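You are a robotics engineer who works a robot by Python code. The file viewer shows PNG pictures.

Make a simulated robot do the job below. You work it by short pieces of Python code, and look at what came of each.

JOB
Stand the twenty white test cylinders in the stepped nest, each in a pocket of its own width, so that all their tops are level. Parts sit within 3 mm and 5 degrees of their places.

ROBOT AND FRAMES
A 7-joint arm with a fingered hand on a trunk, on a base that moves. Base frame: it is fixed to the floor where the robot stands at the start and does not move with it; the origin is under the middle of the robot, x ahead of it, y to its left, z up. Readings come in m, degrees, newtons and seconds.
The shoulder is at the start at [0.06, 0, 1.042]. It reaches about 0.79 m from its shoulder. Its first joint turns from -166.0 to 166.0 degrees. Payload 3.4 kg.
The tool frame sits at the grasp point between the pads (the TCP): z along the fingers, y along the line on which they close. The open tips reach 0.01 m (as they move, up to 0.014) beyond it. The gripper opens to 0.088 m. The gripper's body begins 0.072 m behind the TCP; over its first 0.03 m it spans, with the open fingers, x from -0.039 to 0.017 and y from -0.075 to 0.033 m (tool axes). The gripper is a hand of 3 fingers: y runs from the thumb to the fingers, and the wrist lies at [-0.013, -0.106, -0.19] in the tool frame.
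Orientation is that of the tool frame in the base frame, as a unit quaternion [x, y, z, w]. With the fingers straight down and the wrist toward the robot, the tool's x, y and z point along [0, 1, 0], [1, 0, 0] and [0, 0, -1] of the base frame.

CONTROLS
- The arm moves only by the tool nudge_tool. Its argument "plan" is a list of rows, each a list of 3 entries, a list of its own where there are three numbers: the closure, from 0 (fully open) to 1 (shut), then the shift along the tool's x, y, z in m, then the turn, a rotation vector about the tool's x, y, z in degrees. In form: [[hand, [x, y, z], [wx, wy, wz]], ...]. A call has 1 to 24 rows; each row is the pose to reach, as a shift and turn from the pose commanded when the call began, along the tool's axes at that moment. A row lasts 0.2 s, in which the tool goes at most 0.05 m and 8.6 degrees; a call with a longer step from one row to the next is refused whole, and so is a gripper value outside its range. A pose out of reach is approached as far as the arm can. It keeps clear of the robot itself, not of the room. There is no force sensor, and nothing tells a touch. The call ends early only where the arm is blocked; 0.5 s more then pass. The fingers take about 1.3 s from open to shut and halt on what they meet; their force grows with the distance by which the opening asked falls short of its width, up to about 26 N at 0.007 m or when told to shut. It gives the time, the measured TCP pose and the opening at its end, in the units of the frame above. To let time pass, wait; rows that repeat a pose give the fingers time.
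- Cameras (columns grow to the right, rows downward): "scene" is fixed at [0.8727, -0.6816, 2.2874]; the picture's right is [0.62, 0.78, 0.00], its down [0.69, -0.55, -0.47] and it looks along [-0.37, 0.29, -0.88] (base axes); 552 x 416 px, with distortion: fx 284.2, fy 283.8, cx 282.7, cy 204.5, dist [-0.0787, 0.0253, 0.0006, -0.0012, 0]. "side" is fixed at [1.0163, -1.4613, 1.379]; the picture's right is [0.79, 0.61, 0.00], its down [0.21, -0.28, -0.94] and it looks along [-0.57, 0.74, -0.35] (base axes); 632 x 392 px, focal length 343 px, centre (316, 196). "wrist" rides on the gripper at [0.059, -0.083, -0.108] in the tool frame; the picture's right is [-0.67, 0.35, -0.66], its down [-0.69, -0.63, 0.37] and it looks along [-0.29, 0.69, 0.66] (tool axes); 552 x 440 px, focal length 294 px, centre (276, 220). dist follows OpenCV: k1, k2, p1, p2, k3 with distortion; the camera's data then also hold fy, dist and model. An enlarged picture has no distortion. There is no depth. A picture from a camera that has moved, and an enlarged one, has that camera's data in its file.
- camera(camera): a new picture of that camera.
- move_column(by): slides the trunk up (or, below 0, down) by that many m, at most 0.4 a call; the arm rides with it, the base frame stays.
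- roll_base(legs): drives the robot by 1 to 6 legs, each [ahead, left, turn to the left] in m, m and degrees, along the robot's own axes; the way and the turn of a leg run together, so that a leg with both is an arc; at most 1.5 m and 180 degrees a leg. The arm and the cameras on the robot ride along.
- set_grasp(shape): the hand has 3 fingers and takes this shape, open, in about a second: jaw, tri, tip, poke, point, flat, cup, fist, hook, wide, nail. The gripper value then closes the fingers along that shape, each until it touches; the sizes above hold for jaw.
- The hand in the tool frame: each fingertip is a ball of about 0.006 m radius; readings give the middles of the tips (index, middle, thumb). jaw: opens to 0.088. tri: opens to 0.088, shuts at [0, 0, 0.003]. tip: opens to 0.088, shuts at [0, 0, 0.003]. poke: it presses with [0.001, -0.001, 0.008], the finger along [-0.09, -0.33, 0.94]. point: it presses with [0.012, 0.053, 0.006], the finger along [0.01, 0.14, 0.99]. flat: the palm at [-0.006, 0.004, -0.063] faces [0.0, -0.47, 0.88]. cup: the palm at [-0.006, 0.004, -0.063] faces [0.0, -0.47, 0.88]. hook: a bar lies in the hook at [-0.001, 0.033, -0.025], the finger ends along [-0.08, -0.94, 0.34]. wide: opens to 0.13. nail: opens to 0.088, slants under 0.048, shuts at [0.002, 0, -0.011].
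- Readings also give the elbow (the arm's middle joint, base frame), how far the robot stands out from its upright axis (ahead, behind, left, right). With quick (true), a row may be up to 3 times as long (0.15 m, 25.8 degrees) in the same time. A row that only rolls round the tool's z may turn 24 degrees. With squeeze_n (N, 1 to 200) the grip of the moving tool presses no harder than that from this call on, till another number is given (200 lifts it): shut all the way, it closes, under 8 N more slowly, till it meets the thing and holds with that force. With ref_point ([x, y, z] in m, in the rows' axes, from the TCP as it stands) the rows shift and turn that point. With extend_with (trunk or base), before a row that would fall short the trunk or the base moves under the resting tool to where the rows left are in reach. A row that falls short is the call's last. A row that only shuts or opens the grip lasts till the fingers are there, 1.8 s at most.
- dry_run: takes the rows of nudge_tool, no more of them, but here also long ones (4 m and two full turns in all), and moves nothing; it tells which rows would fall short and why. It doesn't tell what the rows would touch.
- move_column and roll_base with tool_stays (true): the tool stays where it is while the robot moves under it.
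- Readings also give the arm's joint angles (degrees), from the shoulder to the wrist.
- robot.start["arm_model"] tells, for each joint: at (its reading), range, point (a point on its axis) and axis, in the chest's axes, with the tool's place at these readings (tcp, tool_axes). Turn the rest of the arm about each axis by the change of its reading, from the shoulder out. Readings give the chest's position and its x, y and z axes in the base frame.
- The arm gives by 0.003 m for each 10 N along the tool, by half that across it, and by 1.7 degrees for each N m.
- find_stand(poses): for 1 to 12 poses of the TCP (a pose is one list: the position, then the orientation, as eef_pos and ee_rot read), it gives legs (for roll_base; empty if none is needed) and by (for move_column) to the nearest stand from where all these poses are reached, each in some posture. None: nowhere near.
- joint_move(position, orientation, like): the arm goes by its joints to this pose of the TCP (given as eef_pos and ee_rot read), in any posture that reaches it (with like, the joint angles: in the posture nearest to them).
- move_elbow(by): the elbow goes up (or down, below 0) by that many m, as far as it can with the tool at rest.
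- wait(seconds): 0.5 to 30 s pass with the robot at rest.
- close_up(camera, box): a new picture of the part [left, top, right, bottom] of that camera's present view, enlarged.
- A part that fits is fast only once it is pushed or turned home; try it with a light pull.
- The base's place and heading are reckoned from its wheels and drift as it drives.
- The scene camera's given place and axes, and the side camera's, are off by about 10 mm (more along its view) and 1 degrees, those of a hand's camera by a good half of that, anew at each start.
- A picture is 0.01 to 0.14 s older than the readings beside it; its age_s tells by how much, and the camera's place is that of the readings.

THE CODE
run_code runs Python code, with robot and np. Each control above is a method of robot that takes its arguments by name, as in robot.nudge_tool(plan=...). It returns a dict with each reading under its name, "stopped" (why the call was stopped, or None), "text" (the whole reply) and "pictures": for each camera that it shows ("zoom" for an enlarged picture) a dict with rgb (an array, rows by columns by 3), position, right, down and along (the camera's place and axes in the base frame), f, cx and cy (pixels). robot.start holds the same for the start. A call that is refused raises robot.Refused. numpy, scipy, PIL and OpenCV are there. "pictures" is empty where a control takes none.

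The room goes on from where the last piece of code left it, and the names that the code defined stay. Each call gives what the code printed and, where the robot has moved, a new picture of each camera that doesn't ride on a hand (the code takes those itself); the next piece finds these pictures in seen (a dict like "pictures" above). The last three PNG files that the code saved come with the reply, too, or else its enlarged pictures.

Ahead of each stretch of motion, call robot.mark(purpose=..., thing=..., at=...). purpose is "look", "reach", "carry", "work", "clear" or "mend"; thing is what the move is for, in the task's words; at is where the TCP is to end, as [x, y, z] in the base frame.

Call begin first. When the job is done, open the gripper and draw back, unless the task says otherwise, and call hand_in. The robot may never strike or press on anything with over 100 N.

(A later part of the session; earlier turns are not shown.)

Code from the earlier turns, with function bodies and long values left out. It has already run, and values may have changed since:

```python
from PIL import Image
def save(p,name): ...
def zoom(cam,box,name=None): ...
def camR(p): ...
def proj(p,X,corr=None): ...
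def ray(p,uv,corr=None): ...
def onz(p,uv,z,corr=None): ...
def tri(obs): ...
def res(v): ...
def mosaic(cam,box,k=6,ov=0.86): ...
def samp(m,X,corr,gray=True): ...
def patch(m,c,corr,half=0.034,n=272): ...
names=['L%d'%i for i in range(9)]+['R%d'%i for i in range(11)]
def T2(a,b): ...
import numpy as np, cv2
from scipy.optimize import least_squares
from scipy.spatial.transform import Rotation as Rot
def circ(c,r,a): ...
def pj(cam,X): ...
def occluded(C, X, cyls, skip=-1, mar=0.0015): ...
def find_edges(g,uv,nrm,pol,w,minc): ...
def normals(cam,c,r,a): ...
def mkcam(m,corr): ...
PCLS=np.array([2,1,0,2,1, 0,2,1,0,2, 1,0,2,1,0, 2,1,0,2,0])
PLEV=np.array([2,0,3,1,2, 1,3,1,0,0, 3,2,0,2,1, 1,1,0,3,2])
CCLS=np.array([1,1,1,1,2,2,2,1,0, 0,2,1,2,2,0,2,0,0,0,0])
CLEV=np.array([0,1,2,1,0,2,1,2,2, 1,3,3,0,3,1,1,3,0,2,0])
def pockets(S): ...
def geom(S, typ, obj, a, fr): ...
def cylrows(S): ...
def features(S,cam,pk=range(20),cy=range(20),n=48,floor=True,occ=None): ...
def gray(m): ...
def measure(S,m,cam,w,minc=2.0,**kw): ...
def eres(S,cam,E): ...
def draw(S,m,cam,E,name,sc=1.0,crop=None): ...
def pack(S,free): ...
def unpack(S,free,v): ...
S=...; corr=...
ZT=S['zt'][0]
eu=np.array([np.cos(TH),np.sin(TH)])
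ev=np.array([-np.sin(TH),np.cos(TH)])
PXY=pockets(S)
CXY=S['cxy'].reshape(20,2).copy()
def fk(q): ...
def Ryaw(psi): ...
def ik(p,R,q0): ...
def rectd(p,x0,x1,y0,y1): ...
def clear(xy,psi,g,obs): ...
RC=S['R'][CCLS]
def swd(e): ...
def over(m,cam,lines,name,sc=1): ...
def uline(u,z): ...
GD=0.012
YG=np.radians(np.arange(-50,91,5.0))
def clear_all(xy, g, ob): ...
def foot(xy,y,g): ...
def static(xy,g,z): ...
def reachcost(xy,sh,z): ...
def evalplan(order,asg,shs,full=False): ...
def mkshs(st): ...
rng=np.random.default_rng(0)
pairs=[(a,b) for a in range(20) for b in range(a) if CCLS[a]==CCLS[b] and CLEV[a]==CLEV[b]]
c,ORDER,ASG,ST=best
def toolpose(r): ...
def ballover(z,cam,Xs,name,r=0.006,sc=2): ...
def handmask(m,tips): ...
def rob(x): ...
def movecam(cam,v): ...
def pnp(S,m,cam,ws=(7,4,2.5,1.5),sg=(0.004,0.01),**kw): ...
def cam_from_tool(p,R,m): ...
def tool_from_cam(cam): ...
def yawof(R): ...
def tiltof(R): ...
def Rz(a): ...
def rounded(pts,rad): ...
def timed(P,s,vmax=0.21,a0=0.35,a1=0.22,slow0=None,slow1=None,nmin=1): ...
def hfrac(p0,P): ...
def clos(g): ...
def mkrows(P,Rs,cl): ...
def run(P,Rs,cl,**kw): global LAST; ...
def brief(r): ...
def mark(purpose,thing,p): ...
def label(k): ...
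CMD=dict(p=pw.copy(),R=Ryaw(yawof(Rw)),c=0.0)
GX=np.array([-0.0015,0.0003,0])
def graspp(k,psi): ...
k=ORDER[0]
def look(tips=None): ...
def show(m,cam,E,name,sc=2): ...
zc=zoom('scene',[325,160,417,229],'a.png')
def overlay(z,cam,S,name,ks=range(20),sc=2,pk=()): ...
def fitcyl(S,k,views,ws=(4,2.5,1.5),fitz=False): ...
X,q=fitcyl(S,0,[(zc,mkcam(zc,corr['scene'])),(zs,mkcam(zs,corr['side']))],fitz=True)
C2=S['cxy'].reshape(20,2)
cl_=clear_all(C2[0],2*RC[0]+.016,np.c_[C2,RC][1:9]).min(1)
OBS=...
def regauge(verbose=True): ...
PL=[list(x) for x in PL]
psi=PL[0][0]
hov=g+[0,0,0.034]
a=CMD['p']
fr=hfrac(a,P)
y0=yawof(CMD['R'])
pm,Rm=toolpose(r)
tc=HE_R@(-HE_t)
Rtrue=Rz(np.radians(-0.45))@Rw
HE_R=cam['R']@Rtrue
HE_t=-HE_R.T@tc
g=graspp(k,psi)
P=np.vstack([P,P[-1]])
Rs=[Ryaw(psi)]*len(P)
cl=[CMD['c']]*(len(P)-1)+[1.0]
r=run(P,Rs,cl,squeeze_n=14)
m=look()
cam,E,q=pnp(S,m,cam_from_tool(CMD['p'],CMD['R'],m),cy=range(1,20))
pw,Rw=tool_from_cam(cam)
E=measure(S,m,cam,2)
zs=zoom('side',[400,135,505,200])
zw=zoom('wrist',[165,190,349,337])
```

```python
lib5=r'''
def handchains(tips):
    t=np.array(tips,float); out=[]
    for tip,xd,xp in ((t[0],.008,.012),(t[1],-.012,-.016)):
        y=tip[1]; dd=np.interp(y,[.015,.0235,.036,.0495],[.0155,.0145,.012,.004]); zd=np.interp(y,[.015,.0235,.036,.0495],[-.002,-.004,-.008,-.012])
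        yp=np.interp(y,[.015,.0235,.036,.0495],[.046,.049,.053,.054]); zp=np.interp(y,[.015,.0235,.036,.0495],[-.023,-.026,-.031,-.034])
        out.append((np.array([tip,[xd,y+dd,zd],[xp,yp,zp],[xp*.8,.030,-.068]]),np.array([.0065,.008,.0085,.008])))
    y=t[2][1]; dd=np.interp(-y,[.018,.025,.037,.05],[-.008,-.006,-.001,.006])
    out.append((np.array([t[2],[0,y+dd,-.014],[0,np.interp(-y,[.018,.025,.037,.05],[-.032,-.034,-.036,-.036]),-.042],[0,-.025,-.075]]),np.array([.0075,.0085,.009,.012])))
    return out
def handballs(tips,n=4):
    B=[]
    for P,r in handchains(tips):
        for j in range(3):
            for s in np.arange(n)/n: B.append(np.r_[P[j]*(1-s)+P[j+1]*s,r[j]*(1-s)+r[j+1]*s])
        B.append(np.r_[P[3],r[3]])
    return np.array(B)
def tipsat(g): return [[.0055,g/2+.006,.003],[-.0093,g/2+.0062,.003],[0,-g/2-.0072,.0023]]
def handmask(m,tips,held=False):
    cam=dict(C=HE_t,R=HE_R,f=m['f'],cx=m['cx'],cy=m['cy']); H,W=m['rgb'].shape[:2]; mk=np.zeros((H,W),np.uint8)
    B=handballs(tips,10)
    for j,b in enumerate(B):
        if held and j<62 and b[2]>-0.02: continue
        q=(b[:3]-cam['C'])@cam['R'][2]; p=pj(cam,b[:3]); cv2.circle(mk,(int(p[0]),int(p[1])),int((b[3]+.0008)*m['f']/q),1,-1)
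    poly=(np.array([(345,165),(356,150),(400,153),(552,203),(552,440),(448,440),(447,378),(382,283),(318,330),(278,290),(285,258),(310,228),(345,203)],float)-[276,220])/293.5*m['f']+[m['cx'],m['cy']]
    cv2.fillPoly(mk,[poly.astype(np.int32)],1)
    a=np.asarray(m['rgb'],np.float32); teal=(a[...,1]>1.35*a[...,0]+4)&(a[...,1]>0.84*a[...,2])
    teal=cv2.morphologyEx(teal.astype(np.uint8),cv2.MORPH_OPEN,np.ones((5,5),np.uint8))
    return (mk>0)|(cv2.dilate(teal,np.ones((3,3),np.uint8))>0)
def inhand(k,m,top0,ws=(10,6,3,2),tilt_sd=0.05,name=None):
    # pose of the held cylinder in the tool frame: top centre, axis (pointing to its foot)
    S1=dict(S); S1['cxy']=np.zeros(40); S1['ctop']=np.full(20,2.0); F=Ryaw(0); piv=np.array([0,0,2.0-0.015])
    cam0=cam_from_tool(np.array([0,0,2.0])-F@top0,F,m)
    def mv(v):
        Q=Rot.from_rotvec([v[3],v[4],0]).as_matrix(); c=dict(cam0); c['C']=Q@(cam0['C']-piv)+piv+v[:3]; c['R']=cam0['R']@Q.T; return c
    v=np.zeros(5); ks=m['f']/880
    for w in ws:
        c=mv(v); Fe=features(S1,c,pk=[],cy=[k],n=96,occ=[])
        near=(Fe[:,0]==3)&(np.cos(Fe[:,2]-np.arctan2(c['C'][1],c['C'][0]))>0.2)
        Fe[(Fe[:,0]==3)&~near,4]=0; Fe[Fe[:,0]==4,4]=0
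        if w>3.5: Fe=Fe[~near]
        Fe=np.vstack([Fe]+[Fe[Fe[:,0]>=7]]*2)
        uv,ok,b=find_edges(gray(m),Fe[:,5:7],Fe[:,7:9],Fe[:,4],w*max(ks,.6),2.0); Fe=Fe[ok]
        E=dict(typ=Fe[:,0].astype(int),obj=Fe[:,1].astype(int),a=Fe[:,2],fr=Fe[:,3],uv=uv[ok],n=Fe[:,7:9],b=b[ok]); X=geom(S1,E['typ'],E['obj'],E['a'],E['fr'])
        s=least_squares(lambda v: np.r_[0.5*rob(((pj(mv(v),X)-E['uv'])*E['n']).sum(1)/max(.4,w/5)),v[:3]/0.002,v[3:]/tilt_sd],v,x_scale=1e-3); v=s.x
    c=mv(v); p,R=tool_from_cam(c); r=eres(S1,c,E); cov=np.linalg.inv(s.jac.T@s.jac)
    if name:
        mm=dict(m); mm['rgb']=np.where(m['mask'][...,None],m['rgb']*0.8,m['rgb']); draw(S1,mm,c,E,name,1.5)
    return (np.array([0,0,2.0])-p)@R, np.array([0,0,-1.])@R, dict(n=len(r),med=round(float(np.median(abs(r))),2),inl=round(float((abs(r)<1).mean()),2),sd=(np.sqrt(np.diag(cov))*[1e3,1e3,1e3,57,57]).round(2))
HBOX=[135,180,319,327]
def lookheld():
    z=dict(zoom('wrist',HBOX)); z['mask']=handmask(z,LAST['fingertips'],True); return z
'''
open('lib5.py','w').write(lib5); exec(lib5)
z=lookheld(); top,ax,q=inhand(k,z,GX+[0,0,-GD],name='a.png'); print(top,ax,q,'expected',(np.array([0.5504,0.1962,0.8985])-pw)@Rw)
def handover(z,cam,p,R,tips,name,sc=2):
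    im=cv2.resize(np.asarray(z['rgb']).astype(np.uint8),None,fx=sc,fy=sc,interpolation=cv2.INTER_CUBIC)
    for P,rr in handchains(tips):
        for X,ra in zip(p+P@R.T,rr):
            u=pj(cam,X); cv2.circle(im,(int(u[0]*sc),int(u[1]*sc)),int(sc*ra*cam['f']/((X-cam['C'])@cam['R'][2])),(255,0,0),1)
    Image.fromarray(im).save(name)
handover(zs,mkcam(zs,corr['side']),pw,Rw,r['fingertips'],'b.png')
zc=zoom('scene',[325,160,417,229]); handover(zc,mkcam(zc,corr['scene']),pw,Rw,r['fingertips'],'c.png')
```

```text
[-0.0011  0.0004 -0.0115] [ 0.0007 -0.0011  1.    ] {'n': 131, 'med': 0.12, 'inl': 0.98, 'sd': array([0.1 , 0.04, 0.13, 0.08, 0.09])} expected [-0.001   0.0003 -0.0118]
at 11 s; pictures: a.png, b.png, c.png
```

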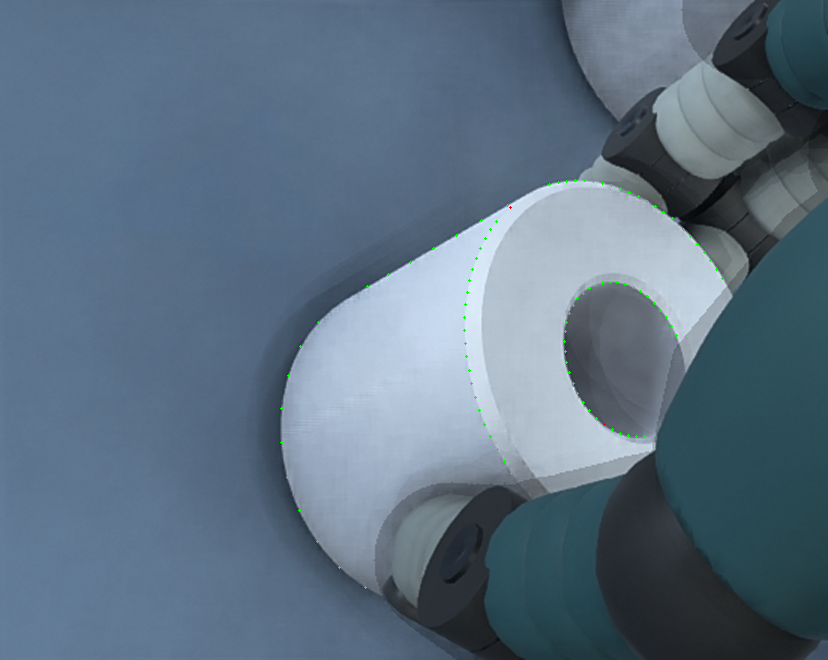

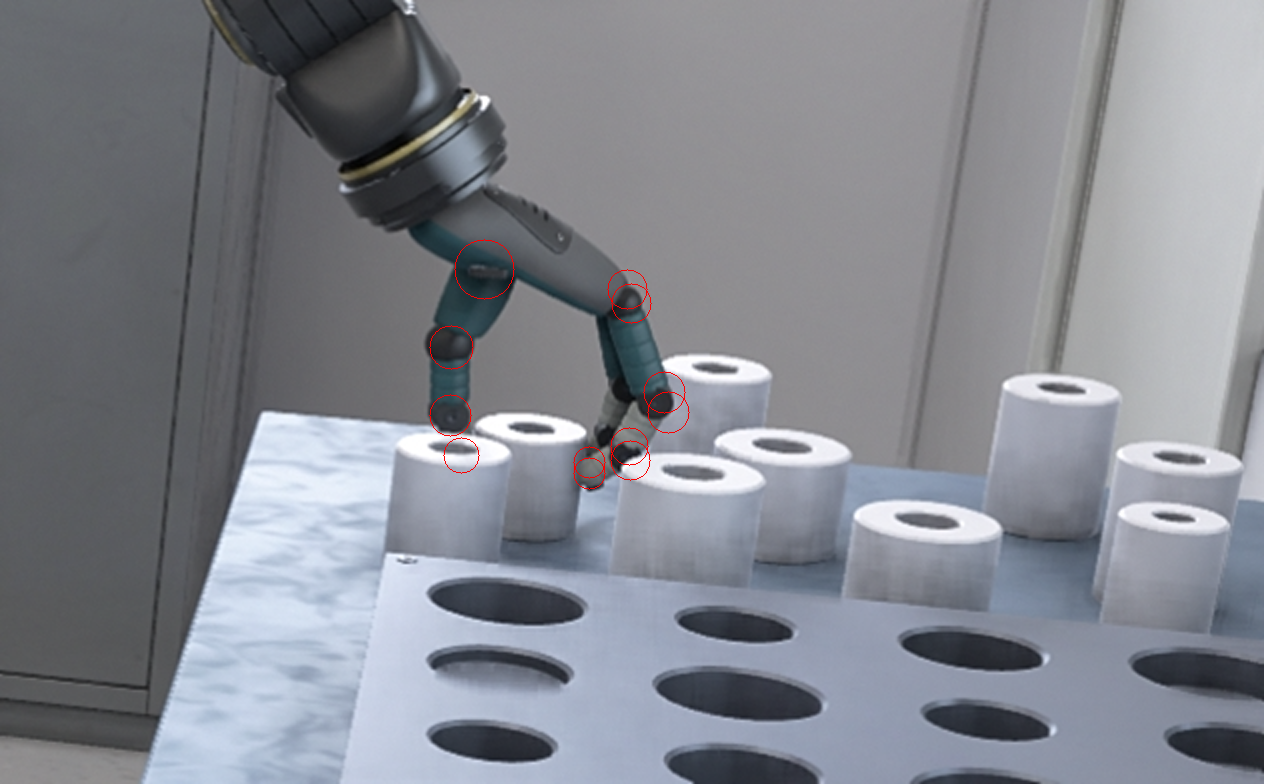

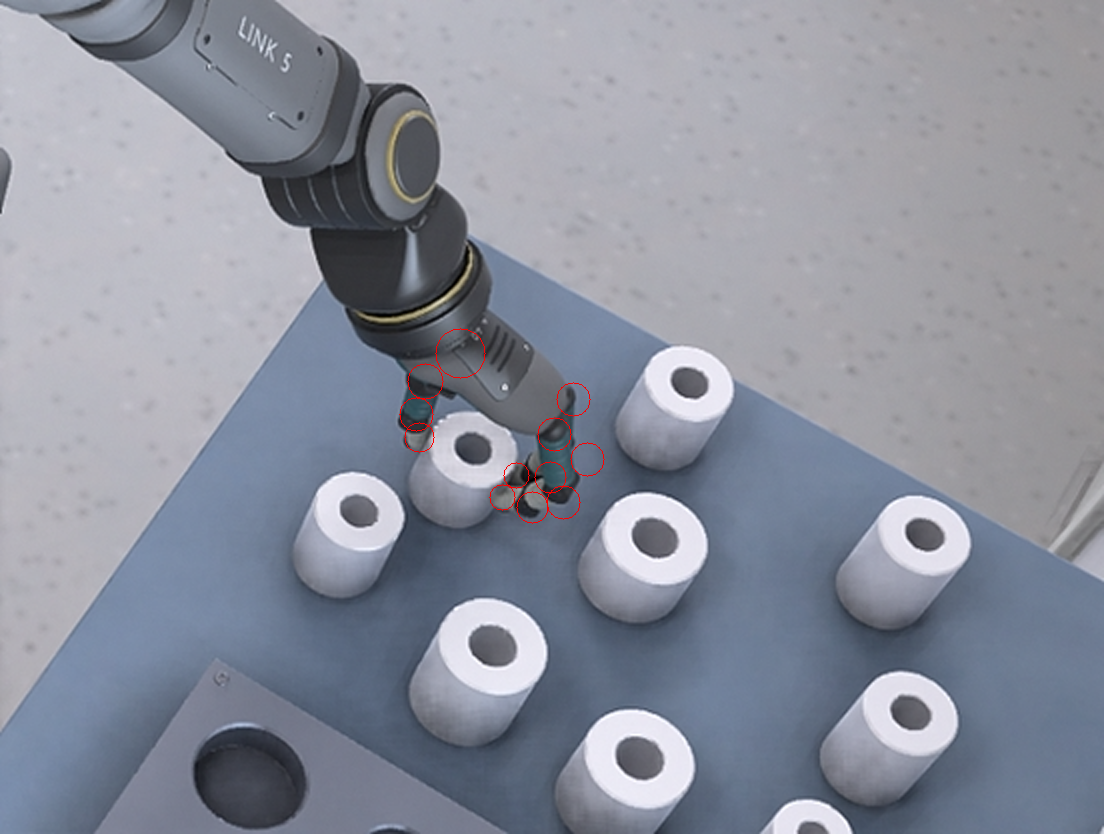

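```python
lib6=r'''
def handchains(tips):
    t=np.array(tips,float); out=[]; Y=[.015,.0235,.036,.0495]; I=lambda y,v: np.interp(y,Y,v)
    y=t[0][1]; out.append((np.array([t[0],[.007,y+I(y,[.008,.006,.0025,.001]),-.009],[.009,I(y,[.030,.033,.038,.046]),-.029],[.009,.022,-.066]]),np.array([.0065,.008,.0085,.008])))
    y=t[1][1]; out.append((np.array([t[1],[-.0105,y+I(y,[.0145,.0135,.012,.005]),I(y,[-.005,-.007,-.008,-.012])],[-.012,I(y,[.043,.0465,.053,.054]),I(y,[-.027,-.030,-.032,-.036])],[-.011,.029,-.070]]),np.array([.0065,.008,.0085,.008])))
    y=t[2][1]; dd=np.interp(-y,[.018,.025,.037,.05],[-.008,-.006,-.001,.006])
    out.append((np.array([t[2],[0,y+dd,-.014],[0,np.interp(-y,[.018,.025,.037,.05],[-.032,-.034,-.036,-.036]),-.042],[0,-.025,-.075]]),np.array([.0075,.0085,.009,.012])))
    return out
def dists(p,psi,B,rows,held=None):
    # distance of the hand (and the held cylinder: radius, foot depth) to each cylinder, the nest and the sill
    X=p+B[:,:3]@Ryaw(psi).T; rr=B[:,3]; zlow=X[:,2]; x,y,t=S['nest'][:3]
    a=np.array([np.cos(t),np.sin(t)]); b=np.array([-a[1],a[0]])
    dr=np.linalg.norm(X[:,None,:2]-rows[None,:,:2],axis=2)-rows[None,:,4]; dz=X[:,2,None]-rows[None,:,3]
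    f=lambda u,w: np.hypot(np.maximum(u,0),np.maximum(w,0))+np.minimum(np.maximum(u,w),0)
    d=(f(dr,dz)-rr[:,None]).min(0)
    bx=lambda Q: f(abs((Q-[x,y])@a)-0.158,abs((Q-[x,y])@b)-0.196)
    dn=(f(bx(X[:,:2]),X[:,2]-ZT)-rr).min(); ds=(f(0.902-X[:,:2]@eu,abs(X[:,2]-0.948)-0.015)-rr).min()
    if held:
        R,dep=held; zb=p[2]-dep
        d=np.minimum(d,f(np.linalg.norm(p[:2]-rows[:,:2],axis=1)-rows[:,4]-R,zb-rows[:,3])); dn=min(dn,f(bx(p[:2])-R,zb-ZT))
    return np.r_[d,dn,ds]
def sstep(f): return f*f*(3-2*f)
def transit(a,b,ya,yb,ga,gb,rows,held=None,want=0.014,va=None,vb=None,**kw):
    Ba,Bb=handballs(tipsat(ga)),handballs(tipsat(gb)); Bm=np.vstack([Ba,Bb]) if ga!=gb else Ba
    va=np.zeros(3) if va is None else np.array(va); vb=np.zeros(3) if vb is None else np.array(vb)
    up=np.linspace(0,0.07,15)
    da=np.min([dists(a+va*min(1,u/0.01)+[0,0,u],ya,Ba,rows,held) for u in up],0); db=np.min([dists(b+vb+[0,0,u],yb,Bb,rows,held) for u in up],0)
    cands=[]
    for h in np.arange(max(a[2],b[2])+0.012,1.06,0.008):
        for fa in (1.,.7,.45):
            for fb in (1.,.6):
                for rh in (.10,.05):
                    pts=[a]+([a+va+[0,0,.010]] if va.any() else [])+[np.r_[(a+va)[:2],h],np.r_[b[:2],h],b]
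                    rad=([.005] if va.any() else [])+[((h-a[2])*fa,rh),(rh,(h-b[2])*fb)]
                    P,s=rounded(pts,rad); cands.append((s[-1]+0.03*(2-fa-fb)+0.3*(.1-rh),P,s))
    cands.sort(key=lambda c:c[0]); bestc=None
    for _,Pd,s in cands:
        nmin=int(np.ceil(abs(np.degrees(yb-ya))/4.5))+2
        P=timed(Pd,s,nmin=nmin,**kw); fr=hfrac(a,P); Y=ya+(yb-ya)*sstep(fr)
        if len(P)>23 or np.abs(np.diff(np.r_[ya,Y])).max()>np.radians(8.4):
            Y=ya+(yb-ya)*fr
            if len(P)>23 or np.abs(np.diff(np.r_[ya,Y])).max()>np.radians(8.4): continue
        Q=np.c_[np.vstack([a,P]),np.r_[ya,Y],np.r_[0,fr]]; tt=np.arange(0,len(P)+2.01,1/4); Qi=np.stack([np.interp(tt,np.arange(len(Q)),Q[:,i]) for i in range(5)],1)
        Qf=Qi.copy()
        for i in range(1,len(Qf)): Qf[i]=Qf[i-1]+(Qi[i]-Qf[i-1])*0.25   # the arm's lag rounds the path
        worst=1; mid=1
        for q in np.vstack([Qf,Qi]):
            ha,hb=np.linalg.norm(q[:2]-a[:2]),np.linalg.norm(q[:2]-b[:2])
            d=dists(q[:3],q[3],Ba if q[4]<0.2 else Bm if q[4]<0.9 else Bb,rows,held)
            thr=np.minimum(want,np.minimum(da-0.0025+0.2*ha,db-0.0025+0.2*hb)); worst=min(worst,(d-thr).min())
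            if min(ha,hb)>0.02: mid=min(mid,d.min())
            if worst<0: break
        if worst>=0: return P,Y,fr,dict(n=len(P),top=round(P[:,2].max(),3),start=round(da.min()*1e3,1),mid=round(mid*1e3,1),end=round(db.min()*1e3,1))
    raise RuntimeError('no path')
'''
open('lib6.py','w').write(lib6); exec(lib6)
OPEN=0.014
CXY=S['cxy'].reshape(20,2).copy(); rowsT=cylrows(S); rowsN=np.c_[PXY,np.full(20,ZT),np.full(20,ZT+0.036),S['R'][PCLS]]
def vert(p,y,g,rows):
    B=handballs(tipsat(g)); return np.min([dists(p+[0,0,u]-Ryaw(y)@GX,y,B,rows) for u in np.linspace(0,0.08,11)],0)
Dc=np.array([[vert(np.r_[CXY[j],S['ctop'][j]-GD],y,2*RC[j]+OPEN,rowsT) for y in YG] for j in range(20)])
Dp=np.array([[vert(np.r_[PXY[i],ZT+0.036-GD],y,2*rowsN[i,4]+OPEN,rowsN) for y in YG] for i in range(20)])
CLc,STc=Dc[:,:,:20],Dc[:,:,20:].min(2); CLp,STp=Dp[:,:,:20],Dp[:,:,21]
print('R8 sill',[(int(round(np.degrees(y))),int(1000*c)) for y,c in zip(YG,STc[17])])
STc[17]=np.maximum(STc[17],0.013)   # taken on a slanted way in
chestA=np.array([0.1569,-0.0767])+np.array([-0.001,-0.006]); print(chestA@eu,chestA@ev)
def anneal(order,A,st,nfix,N=16000,reps=2,moveB=True,T0=1.0,fixed_asg=()):
    best=None
    for rep in range(reps):
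        o=list(order); a_=dict(A); s_=st.copy(); shs=mkshs(s_); c=evalplan(o,a_,shs)
        prs=[p for p in pairs if p[0] not in fixed_asg and p[1] not in fixed_asg]
        for it in range(N):
            T=T0*(0.02/T0)**(it/N); o2=list(o); A2=a_; s2=s_; sh2=shs; u=rng.random()
            if u<0.78:
                lo,hi=(nfix,9) if (rng.random()<.45 and nfix<8) else (max(9,nfix),20); i1,i2=rng.integers(lo,hi,2); x=o2.pop(i1); o2.insert(i2,x)
            elif u<0.95 and prs:
                i1,i2=prs[rng.integers(len(prs))]; A2=dict(a_); A2[i1],A2[i2]=a_[i2],a_[i1]
            elif moveB:
                s2=s_.copy(); s2[1]+=rng.normal(0,[.008,.02]); s2[1]=[min(s2[1,0],.2),max(s2[1,1],-.53)]; sh2=mkshs(s2)
            c2=evalplan(o2,A2,sh2)
            if c2<c or rng.random()<np.exp((c-c2)/T): o,a_,s_,shs,c=o2,A2,s2,sh2,c2
            if best is None or c<best[0]: best=(c,list(o),dict(a_),s_.copy())
    return best
def showplan():
    for n,k in enumerate(ORDER):
        sh=(ST[int(n>=9)][0]+.06)*eu+ST[int(n>=9)][1]*ev
        wd=lambda xy,y: np.linalg.norm(xy+Ryaw(y)[:2,:2]@[-0.0127,-0.1059]-sh)
        print(n,names[k],'W%d L%d'%(CCLS[k],CLEV[k]),'->',ASG[k],'yaw %.0f cl %.0f wd %.3f'%(np.degrees(PL[2*n][0]),PL[2*n][1]*1000,wd(CXY[k],PL[2*n][0])),'| yaw %.0f cl %.0f wd %.3f'%(np.degrees(PL[2*n+1][0]),PL[2*n+1][1]*1000,wd(PXY[ASG[k]],PL[2*n+1][0])))
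ST[0]=[chestA@eu,chestA@ev]
c,ORDER,ASG,ST=anneal(ORDER,ASG,ST,1); PL=[list(x) for x in evalplan(ORDER,ASG,mkshs(ST),True)]; print(c,ST); showplan()
```

```text
R8 sill [(-50, 27), (-45, 24), (-40, 22), (-35, 20), (-30, 19), (-25, 17), (-20, 16), (-15, 13), (-10, 10), (-5, 8), (0, 6), (5, 4), (10, 2), (15, 1), (20, 0), (25, 0), (30, 0), (35, 0), (40, 1), (45, 2), (50, 3), (55, 5), (60, 8), (65, 10), (70, 13), (75, 16), (80, 19), (85, 23), (90, 27)]
0.1270009195270011 -0.12253516409299085
39.22834079024471 [[ 0.127  -0.1225]
 [ 0.1678 -0.4998]]
0 L0 W1 L0 -> 1 yaw 20 cl 14 wd 0.323 | yaw 20 cl 260 wd 0.326
1 L1 W1 L1 -> 7 yaw 20 cl 47 wd 0.427 | yaw 15 cl 53 wd 0.424
2 L4 W2 L0 -> 12 yaw 15 cl 55 wd 0.414 | yaw -5 cl 13 wd 0.478
3 L8 W0 L2 -> 11 yaw 10 cl 15 wd 0.513 | yaw 10 cl 40 wd 0.459
4 L6 W2 L1 -> 15 yaw 35 cl 14 wd 0.439 | yaw 20 cl 31 wd 0.522
5 L7 W1 L2 -> 13 yaw 20 cl 28 wd 0.535 | yaw 10 cl 46 wd 0.523
6 L5 W2 L2 -> 0 yaw 10 cl 24 wd 0.352 | yaw 10 cl 46 wd 0.293
7 L3 W1 L1 -> 16 yaw 10 cl 80 wd 0.276 | yaw 10 cl 13 wd 0.532
8 L2 W1 L2 -> 4 yaw 20 cl 61 wd 0.532 | yaw -10 cl 112 wd 0.436
9 R4 W2 L3 -> 18 yaw -10 cl 28 wd 0.317 | yaw -5 cl 13 wd 0.493
10 R8 W0 L0 -> 17 yaw -5 cl 13 wd 0.533 | yaw -5 cl 12 wd 0.517
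11 R3 W2 L0 -> 9 yaw -5 cl 22 wd 0.445 | yaw -5 cl 13 wd 0.329
12 R6 W2 L1 -> 3 yaw -5 cl 30 wd 0.388 | yaw 0 cl 28 wd 0.272
13 R5 W0 L1 -> 14 yaw -10 cl 102 wd 0.314 | yaw -10 cl 14 wd 0.408
14 R10 W0 L0 -> 8 yaw -10 cl 38 wd 0.495 | yaw -10 cl 12 wd 0.353
15 R9 W0 L2 -> 19 yaw -10 cl 98 wd 0.436 | yaw 10 cl 15 wd 0.475
16 R7 W0 L3 -> 2 yaw 10 cl 48 wd 0.471 | yaw 60 cl 15 wd 0.299
17 R1 W2 L3 -> 6 yaw 30 cl 14 wd 0.303 | yaw 55 cl 14 wd 0.394
18 R0 W0 L1 -> 5 yaw 45 cl 58 wd 0.276 | yaw 45 cl 14 wd 0.431
19 R2 W1 L3 -> 10 yaw 25 cl 67 wd 0.385 | yaw 65 cl 15 wd 0.503
at 11 s; pictures: none, as the robot has not moved
```

```python
lib7=r'''
def others(k): 
    rows=cylrows(S); return np.delete(rows,k,0)
def setcyl(k,top): S['cxy'][2*k:2*k+2]=top[:2]; S['ctop'][k]=top[2]
def localize(skip=(),add=True,name=None,ws=(5,3,2,1.5)):
    m=look(); cam,E,q=pnp(S,m,cam_from_tool(CMD['p'],CMD['R'],m),ws=ws,cy=[j for j in range(20) if j not in skip])
    pw,Rw=tool_from_cam(cam)
    print(' loc n',q['n'],'med',q['med'],'inl',q['inl'],'sd',q['sd'],'| hand-cmd mm',(1000*(pw-CMD['p'])).round(1),'deg',np.degrees(Rot.from_matrix(Rw@CMD['R'].T).as_rotvec()).round(2))
    if name: show(m,cam,E,name)
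    good=q['n']>120 and q['inl']>0.8 and np.linalg.norm(pw-CMD['p'])<0.004
    if add and good and q['sd'].max()<0.5:
        for o in OBS: o['w']*=0.85
        OBS.append(dict(pc=CMD['p'].copy(),Rc=CMD['R'].copy(),pw=pw.copy(),yw=yawof(Rw),w=1.0)); regauge(False)
    return m,cam,pw,Rw,good
def carry(n):
    k=ORDER[n]; i=ASG[k]; psi=PL[2*n+1][0]; H=S['H'][CLEV[k]]; top,ax=HELD['top'],HELD['ax']; foot=top+H*ax
    pk=np.r_[pockets(S)[i],ZT]; b=pk+[0,0,0.008]-Ryaw(psi)@foot; g=2*RC[k]-0.006
    P,Y,fr,info=transit(CMD['p'],b,yawof(CMD['R']),psi,g,g,others(k),held=(RC[k],foot[2]),va=VA.get(k),a0=0.25,a1=0.2); print(' carry',info)
    mark('carry',label(k),b-[0,0,0.008+S['pd'][PLEV[i]]])
    r=run(P,[Ryaw(y) for y in Y],[1.0]*len(P)); print(' t',r['clock'],'gap',r['finger_gap'],'q',r['joint angles'],'chest',r['chest position'][2])
    return check_hover(n)
def check_hover(n):
    k=ORDER[n]; i=ASG[k]; H=S['H'][CLEV[k]]
    z=lookheld(); top,ax,q=inhand(k,z,HELD['top'],name='b.png'); print(' in hand top mm',(1000*top).round(1),'tilt deg',np.degrees(ax[:2]).round(2),q)
    HELD.update(top=top,ax=ax); setcyl(k,CMD['p']+CMD['R']@top)
    m,cam,pw,Rw,good=localize(skip=[k],name='a.png'); HELD.update(pw=pw,Rw=Rw)
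    foot=pw+Rw@(top+H*ax); print(' foot - pocket mm',(1000*(foot-np.r_[pockets(S)[i],ZT])).round(1),'lean deg',np.degrees((Rw@ax)[:2]).round(2))
    return good and q['inl']>0.75 and q['n']>50
'''
open('lib7.py','w').write(lib7); exec(lib7)
VA={}; HELD=dict(top=top,ax=ax); setcyl(0,np.array([0.5504,0.1962,0.8985]))
assert ORDER[0]==0
print(carry(0))
```

```text
carry {'n': 14, 'top': np.float64(0.983), 'start': np.float64(19.5), 'mid': np.float64(16.9), 'end': np.float64(8.0)}
 t 13.9 gap 0.0352 q [35.6, 6.9, 6.7, 122.6, 46.6, 25.8, -71.5] chest 1.0411
 in hand top mm [ -1.1  -0.1 -11.4] tilt deg [-0.27 -0.12] {'n': 130, 'med': 0.13, 'inl': 0.99, 'sd': array([0.1 , 0.04, 0.13, 0.08, 0.09])}
 loc n 632 med 0.164 inl 0.96 sd [0.12 0.18 0.17] | hand-cmd mm [ 1.9 -0.9 -0.1] deg [-0.05  0.03 -0.02]
 foot - pocket mm [ 1.4 -1.3  7.9] lean deg [-0.05 -0.34]
True
at 14 s; pictures: scene, side, b.png, a.png
```

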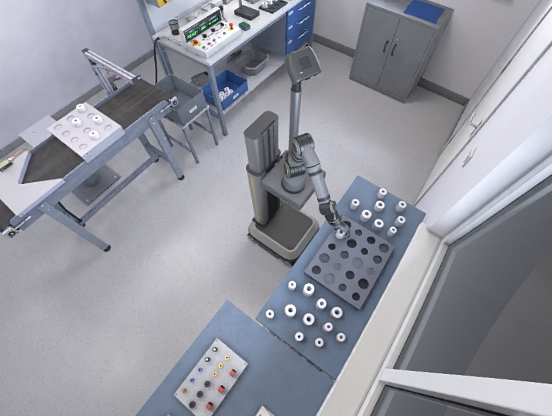

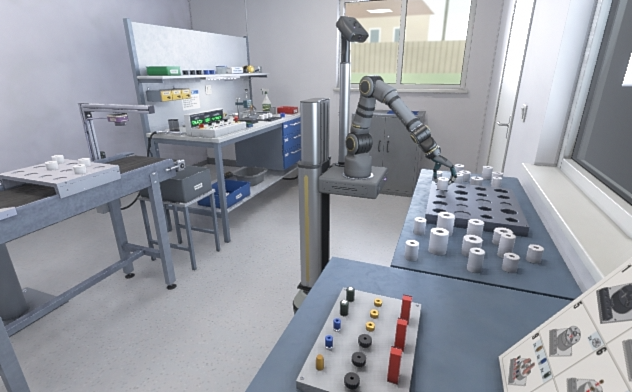

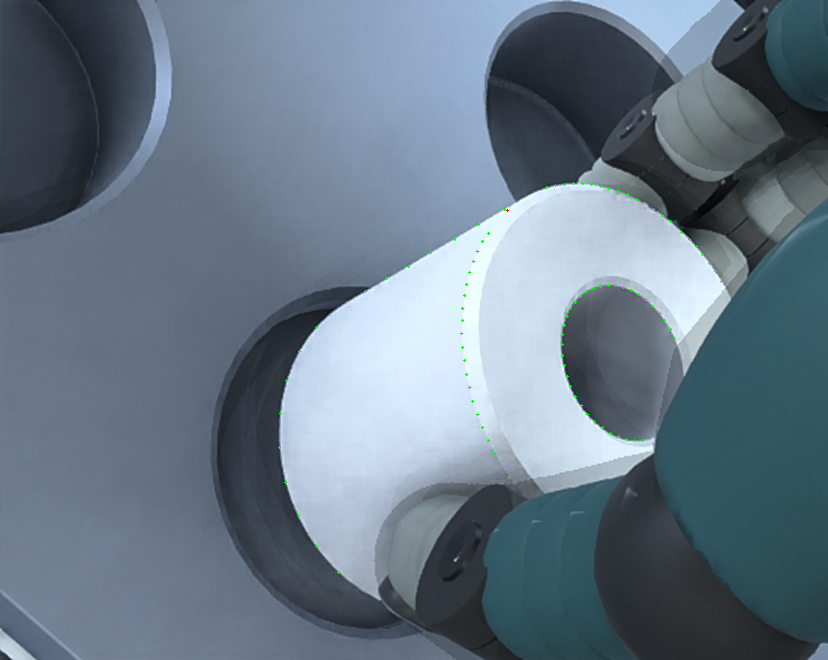

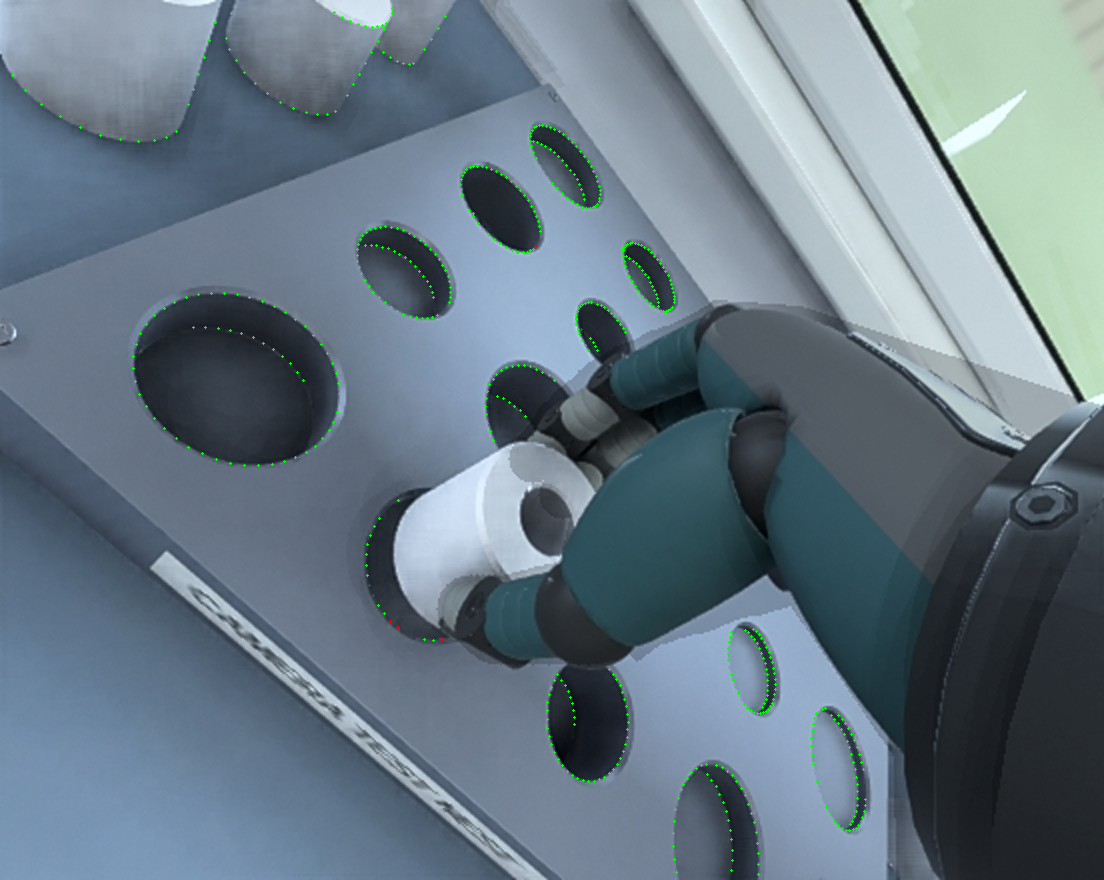

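```python
lib8=r'''
def insert(n,extra=0.0002):
    k=ORDER[n]; i=ASG[k]; H=S['H'][CLEV[k]]; top,ax,pw,Rw=HELD['top'],HELD['ax'],HELD['pw'],HELD['Rw']
    footT=top+H*ax; foot=pw+Rw@footT; axw=Rw@ax
    rv=np.cross(axw,[0,0,-1.]); 
    if np.linalg.norm(rv)<np.radians(0.5): rv=0*rv
    Q=Rot.from_rotvec(rv).as_matrix(); R2=Q@CMD['R']
    tgt=np.r_[pockets(S)[i],ZT-S['pd'][PLEV[i]]+extra]
    b=CMD['p']+(tgt-(pw+Q@Rw@footT)); a=CMD['p']; drop=a[2]-b[2]
    nn=int(np.ceil(drop/0.009))+2; t=np.arange(1,nn+1)/nn; zs=0.5*t+0.5*sstep(t); zs=1-(1-t)**1.5*(1+1.0*t)
    P=np.array([np.r_[a[:2]+(b-a)[:2]*min(1,0.75+0.25*j),a[2]-drop*zz] for j,zz in enumerate(zs)])
    mark('carry',label(k),b)
    r=run(P,[R2]*nn,[1.0]*nn); print(' t',r['clock'],'gap',r['finger_gap'],'rows',nn)
    z=lookheld(); top2,ax2,q=inhand(k,z,top,name='b.png'); setcyl(k,CMD['p']+CMD['R']@top2)
    m,cam,pw,Rw,good=localize(skip=[k],add=False,name='a.png')
    tw=pw+Rw@top2; e=tw-np.r_[pockets(S)[i],ZT+0.036]; lean=np.degrees((Rw@ax2)[:2])
    print(' seated: top error mm',(1000*e).round(1),'lean',lean.round(2),'slip mm',(1000*(top2-top)).round(1),q['inl'])
    HELD.update(top=top2,ax=ax2,e=e); setcyl(k,np.r_[tw[:2],ZT+0.036])
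    return good and abs(e[2])<0.0013 and np.linalg.norm(e[:2])<0.0018 and np.abs(lean).max()<2
def reach(n,release=True):
    k=ORDER[n]; psi=PL[2*n][0]; g=graspp(k,psi); b=g+[0,0,0.032]+VB.get(k,np.zeros(3)); gb=2*RC[k]+OPENS.get(k,OPEN); a=CMD['p'].copy(); kp=ORDER[n-1]; ga=2*RC[kp]+OPEN
    P,Y,fr,info=transit(a,b,yawof(CMD['R']),psi,ga,gb,cylrows(S)); print(' reach',names[k],info)
    if abs(ga-gb)<0.003: gb=ga
    cl=[clos(ga) if f<0.25 else clos(gb) for f in fr]
    mark('clear',label(kp),a+[0,0,0.03]); r=run([a],[CMD['R']],[clos(ga)]); print(' released, gap',r['finger_gap'],'t',r['clock'])
    mark('reach',label(k),g); r=run(P,[Ryaw(y) for y in Y],cl); print(' t',r['clock'],'gap',r['finger_gap'],'q',r['joint angles'],'chest',r['chest position'][2])
    return check_target(n)
def check_target(n):
    k=ORDER[n]; m,cam,pw,Rw,good=localize(name='a.png'); HELD.update(off=pw-CMD['p'] if good else np.zeros(3))
    try:
        X,q=fitcyl(S,k,[(m,cam)]); d=X[:2]-S['cxy'][2*k:2*k+2]; print(' target shift mm',(1000*d).round(1),q)
        return good and q[0][0]>25 and q[0][1]<0.4 and np.linalg.norm(d)<0.0015
    except Exception as ex: print(ex); return False
def grasp(n):
    k=ORDER[n]; psi=PL[2*n][0]; g=graspp(k,psi)-HELD['off']; a=CMD['p']
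    P=timed(*rounded([a,g],[]),a0=.3,a1=.15); P[:,:2]=a[:2]+(g-a)[:2]*np.minimum(1,np.arange(1,len(P)+1)/2)[:,None]
    P=np.vstack([P,P[-1]]); mark('reach',label(k),g)
    r=run(P,[Ryaw(psi)]*len(P),[CMD['c']]*(len(P)-1)+[1.0],squeeze_n=SQ)
    z=lookheld(); top,ax,q=inhand(k,z,GX+[0,0,-GD],name='b.png'); HELD.update(top=top,ax=ax)
    print(' gripped: t',r['clock'],'gap',r['finger_gap'],'top mm',(1000*top).round(1),'tilt',np.degrees(ax[:2]).round(2),'n',q['n'],'inl',q['inl'])
    return q['inl']>0.75 and q['n']>50 and abs(r['finger_gap']-(2*RC[k]-0.006))<0.005 and np.abs(np.degrees(ax[:2])).max()<2
def survey(ks,name=None,box=None):
    cam_={}; out=[]
    for bx in box or ([300,212,400,310],):
        z=dict(zoom('scene',bx)); c=mkcam(z,corr['scene'])
        for k in ks:
            u=pj(c,np.r_[S['cxy'][2*k:2*k+2],S['ctop'][k]])
            if not(15<u[0]<537 and 15<u[1]<402): continue
            try: X,q=fitcyl(S,k,[(z,c)],ws=(2.5,1.5)); out.append((names[k],tuple((1000*(X[:2]-S['cxy'][2*k:2*k+2])).round(1).tolist()),q[0]))
            except Exception as ex: out.append((names[k],'?'))
        if name: overlay(z,c,S,name,pk=range(20))
    print(out)
'''
open('lib8.py','w').write(lib8); exec(lib8)
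VB={}; OPENS={}; SQ=14
print(insert(0))
```

```text
t 15.4 gap 0.0346 rows 4
 loc n 568 med 0.186 inl 0.98 sd [0.11 0.2  0.18] | hand-cmd mm [ 0.6 -0.5  0.5] deg [-0.09 -0.01 -0.18]
 seated: top error mm [-0.6  0.4  0.8] lean [ 0.17 -0.33] slip mm [-0.  -0.3 -0. ] 0.92
True
at 15 s; pictures: scene, side, b.png, a.png
```

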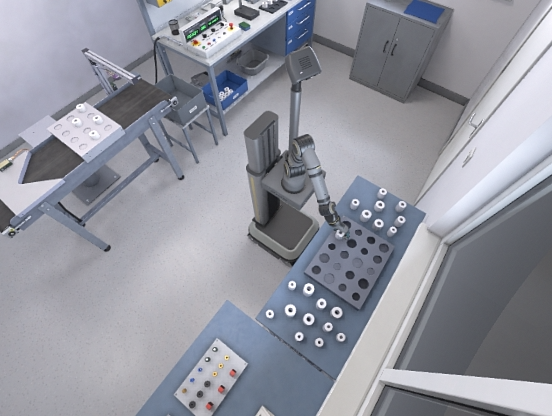

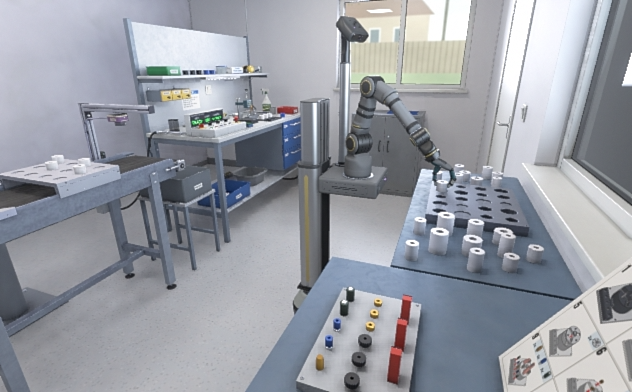

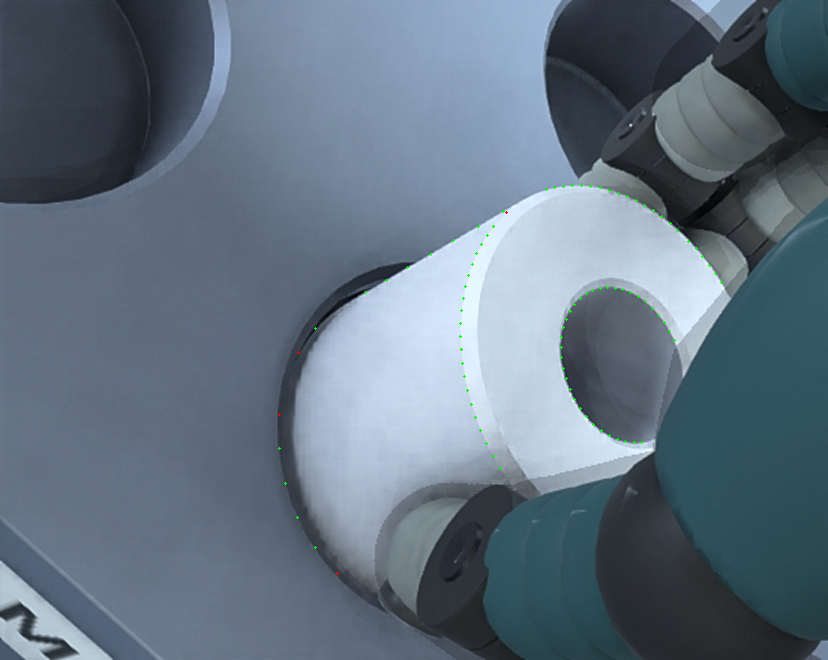

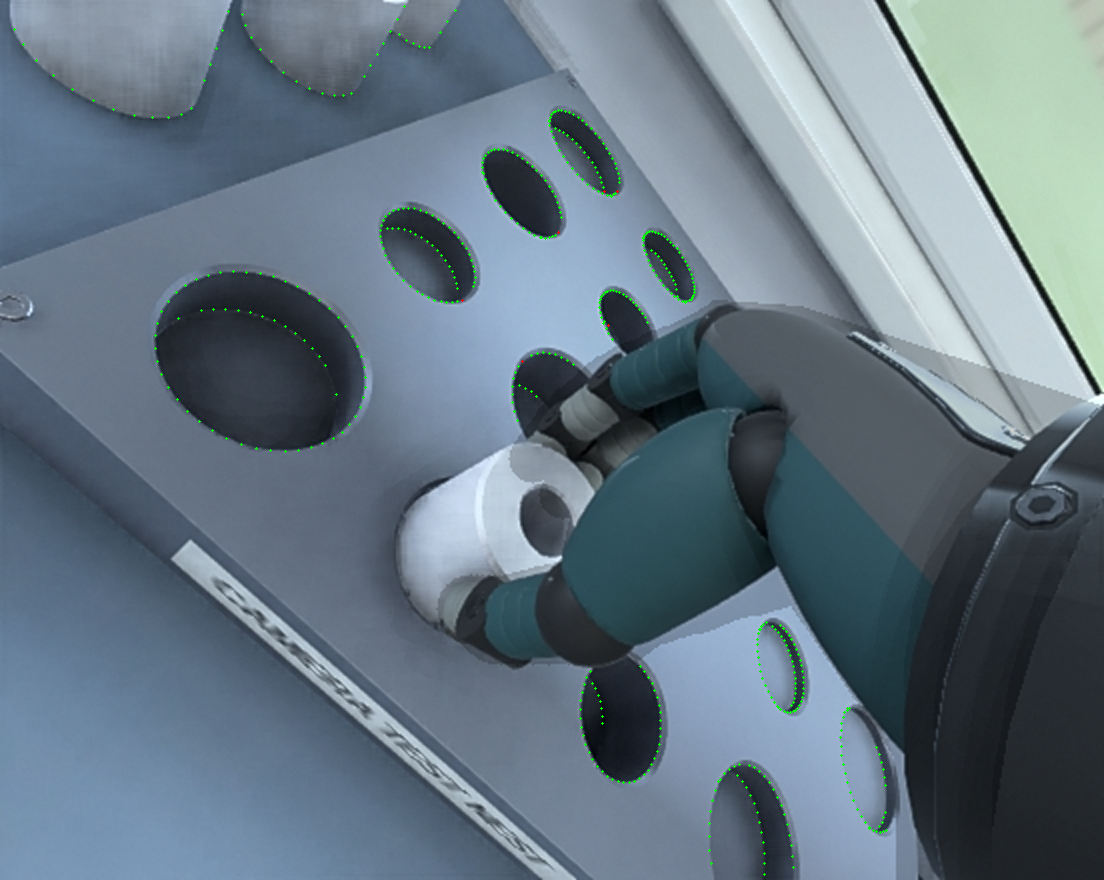

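```python
src=open('lib5.py').read()
src=src[src.index('def inhand'):].replace("tilt_sd=0.05,name=None)","tilt_sd=0.05,name=None,sunk=False)").replace("        if w>3.5: Fe=Fe[~near]\n","        if w>3.5: Fe=Fe[~near]\n        if sunk: Fe=Fe[(Fe[:,0]!=8)&~((Fe[:,0]==7)&(Fe[:,3]*S['H'][CLEV[k]]>0.033))]\n")
exec(src); open('lib5b.py','w').write(src)
lib8=lib8.replace("inhand(k,z,top,name='b.png')","inhand(k,z,top,name='b.png',sunk=True)").replace("extra=0.0002","extra=-0.0004"); exec(lib8); open('lib8.py','w').write(lib8)
print(reach(1)); survey(range(20),'b.png')
```

```text
reach L1 {'n': 14, 'top': np.float64(0.954), 'start': np.float64(6.7), 'mid': np.float64(12.0), 'end': np.float64(15.2)}
 released, gap 0.0564 t 16.8
 t 20.9 gap 0.0569 q [-16.4, 25.9, 19.4, 98.7, -50.7, 32.2, 65.5] chest 1.0418
 loc n 221 med 0.133 inl 0.97 sd [0.4  0.37 0.4 ] | hand-cmd mm [-0.8  0.7  0.9] deg [-0.01  0.08 -0.01]
 target shift mm [-0.  0.] [(69, 0.13)]
True
[('L0', (0.0, 0.1), (79, 0.07)), ('L6', (0.3, -0.3), (94, 0.07)), ('L7', (0.2, -0.6), (93, 0.08)), ('L8', (0.1, -0.4), (92, 0.07)), ('R0', (-0.1, 0.0), (90, 0.08)), ('R1', (0.1, 0.1), (91, 0.08)), ('R2', (-0.1, 0.1), (89, 0.09))]
at 21 s; pictures: scene, side, a.png, b.png
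```

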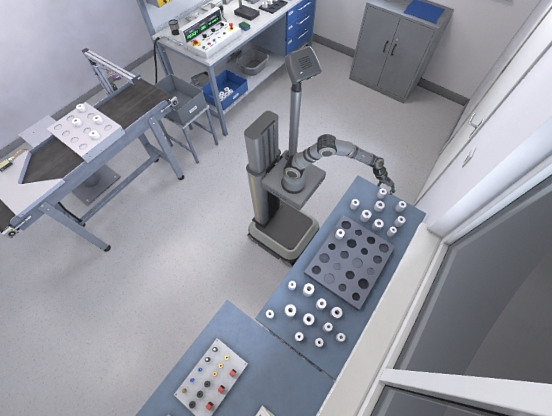

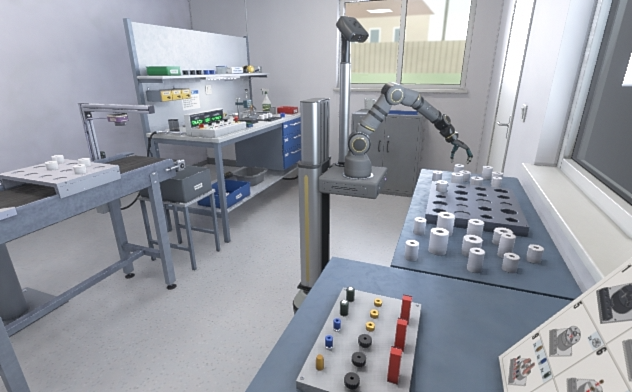

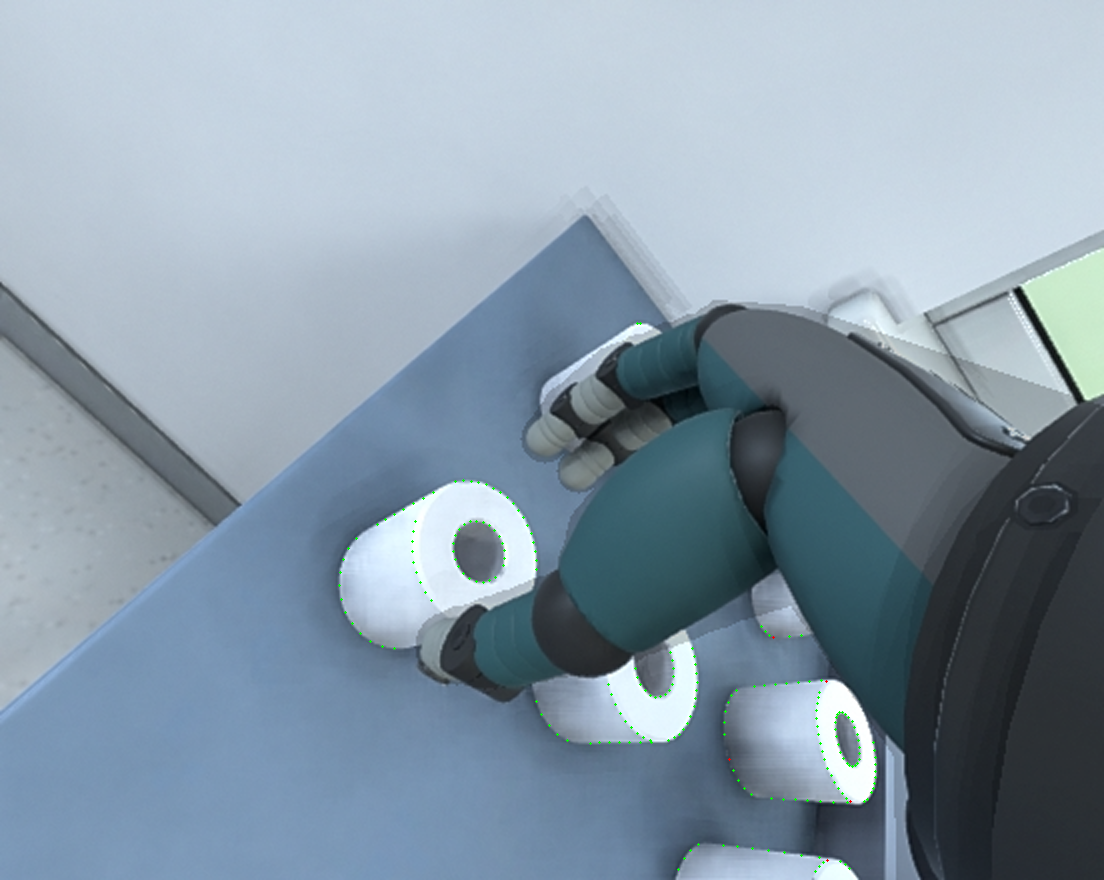

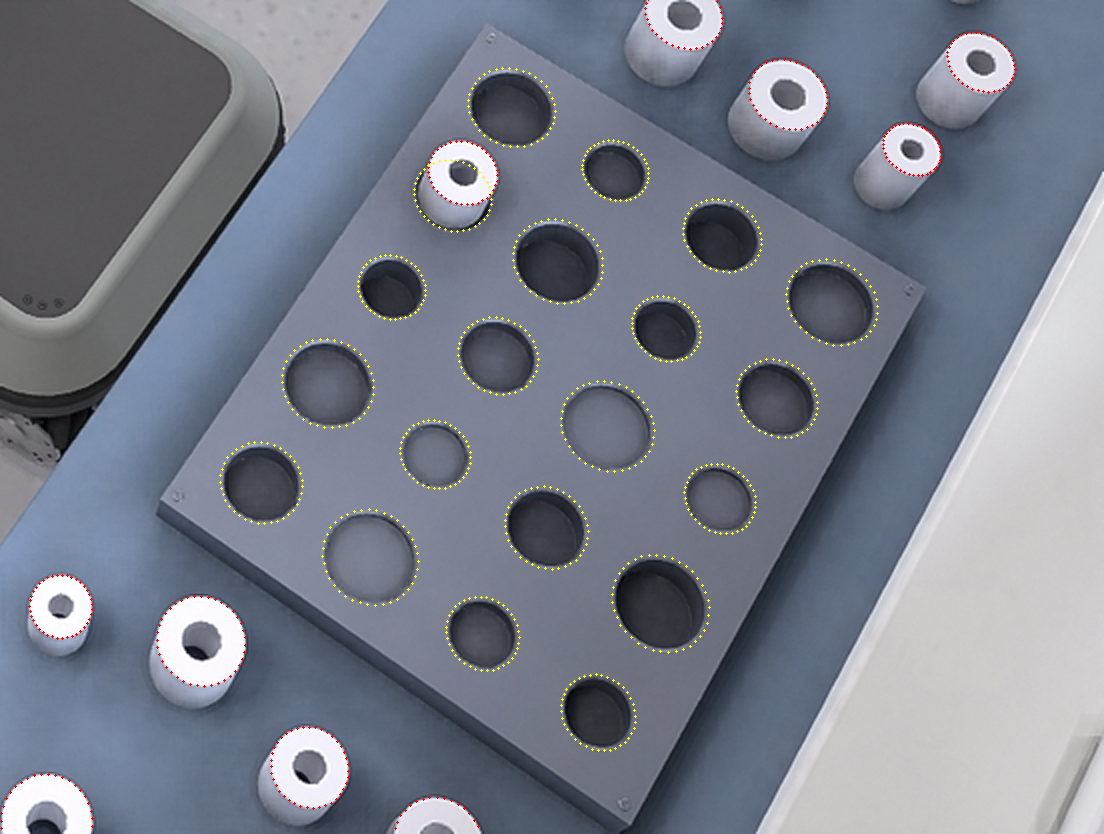

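```python
def cycle(n,nxt=True):
    print('#',n,names[ORDER[n]],'->',ASG[ORDER[n]])
    for nm,f in (('grasp',grasp),('carry',carry),('insert',insert)):
        if not f(n): print('CHECK FAILED after',nm); return False
    if nxt and not reach(n+1): print('CHECK FAILED after reach'); return False
    return True
print(cycle(1)); survey(range(20),'b.png')
```

```text
# 1 L1 -> 7
 gripped: t 23.4 gap 0.036 top mm [ -0.2  -0.5 -13.3] tilt [ 0.19 -0.24] n 132 inl 0.98
 carry {'n': 17, 'top': np.float64(0.973), 'start': np.float64(41.1), 'mid': np.float64(20.0), 'end': np.float64(8.0)}
 t 28.0 gap 0.0345 q [56.4, 28.0, 30.5, 96.5, 10.5, 26.9, -40.1] chest 1.0412
 in hand top mm [  0.3  -0.9 -13.4] tilt deg [-0.8  -0.05] {'n': 133, 'med': 0.12, 'inl': 1.0, 'sd': array([0.09, 0.04, 0.13, 0.06, 0.08])}
 loc n 640 med 0.168 inl 0.93 sd [0.13 0.15 0.15] | hand-cmd mm [ 0.8  0.6 -0.2] deg [-0.09 -0.14 -0.14]
 foot - pocket mm [0.8 0.  7.8] lean deg [ 0.3  -0.88]
 t 29.4 gap 0.0345 rows 5
 loc n 557 med 0.17 inl 0.94 sd [0.11 0.14 0.14] | hand-cmd mm [ 0.4  0.1 -0.2] deg [-0.01 -0.04 -0.24]
 seated: top error mm [ 0.5 -0.2 -1. ] lean [0.32 0.09] slip mm [-0.1  0.4  0.5] 0.98
 reach L4 {'n': 13, 'top': np.float64(0.946), 'start': np.float64(6.6), 'mid': np.float64(10.0), 'end': np.float64(15.1)}
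 released, gap 0.0568 t 30.6
 t 34.4 gap 0.0646 q [-21.0, 23.4, 0.8, 102.9, -37.2, 23.0, 53.2] chest 1.0409
 loc n 320 med 0.116 inl 0.97 sd [0.21 0.24 0.24] | hand-cmd mm [-0.4  0.6 -0.5] deg [ 0.22 -0.02 -0.11]
 target shift mm [-0.  0.] [(72, 0.08)]
True
[('L0', (0.0, 0.2), (79, 0.06)), ('L1', (-1.2, -0.4), (76, 0.06)), ('L6', (0.3, -0.3), (94, 0.09)), ('L7', (0.2, -0.6), (93, 0.09)), ('L8', (0.1, -0.4), (92, 0.07)), ('R0', (-0.1, 0.0), (91, 0.08)), ('R1', (0.1, 0.1), (91, 0.07)), ('R2', (-0.1, 0.0), (89, 0.09))]
at 34 s; pictures: scene, side, a.png, b.png
```

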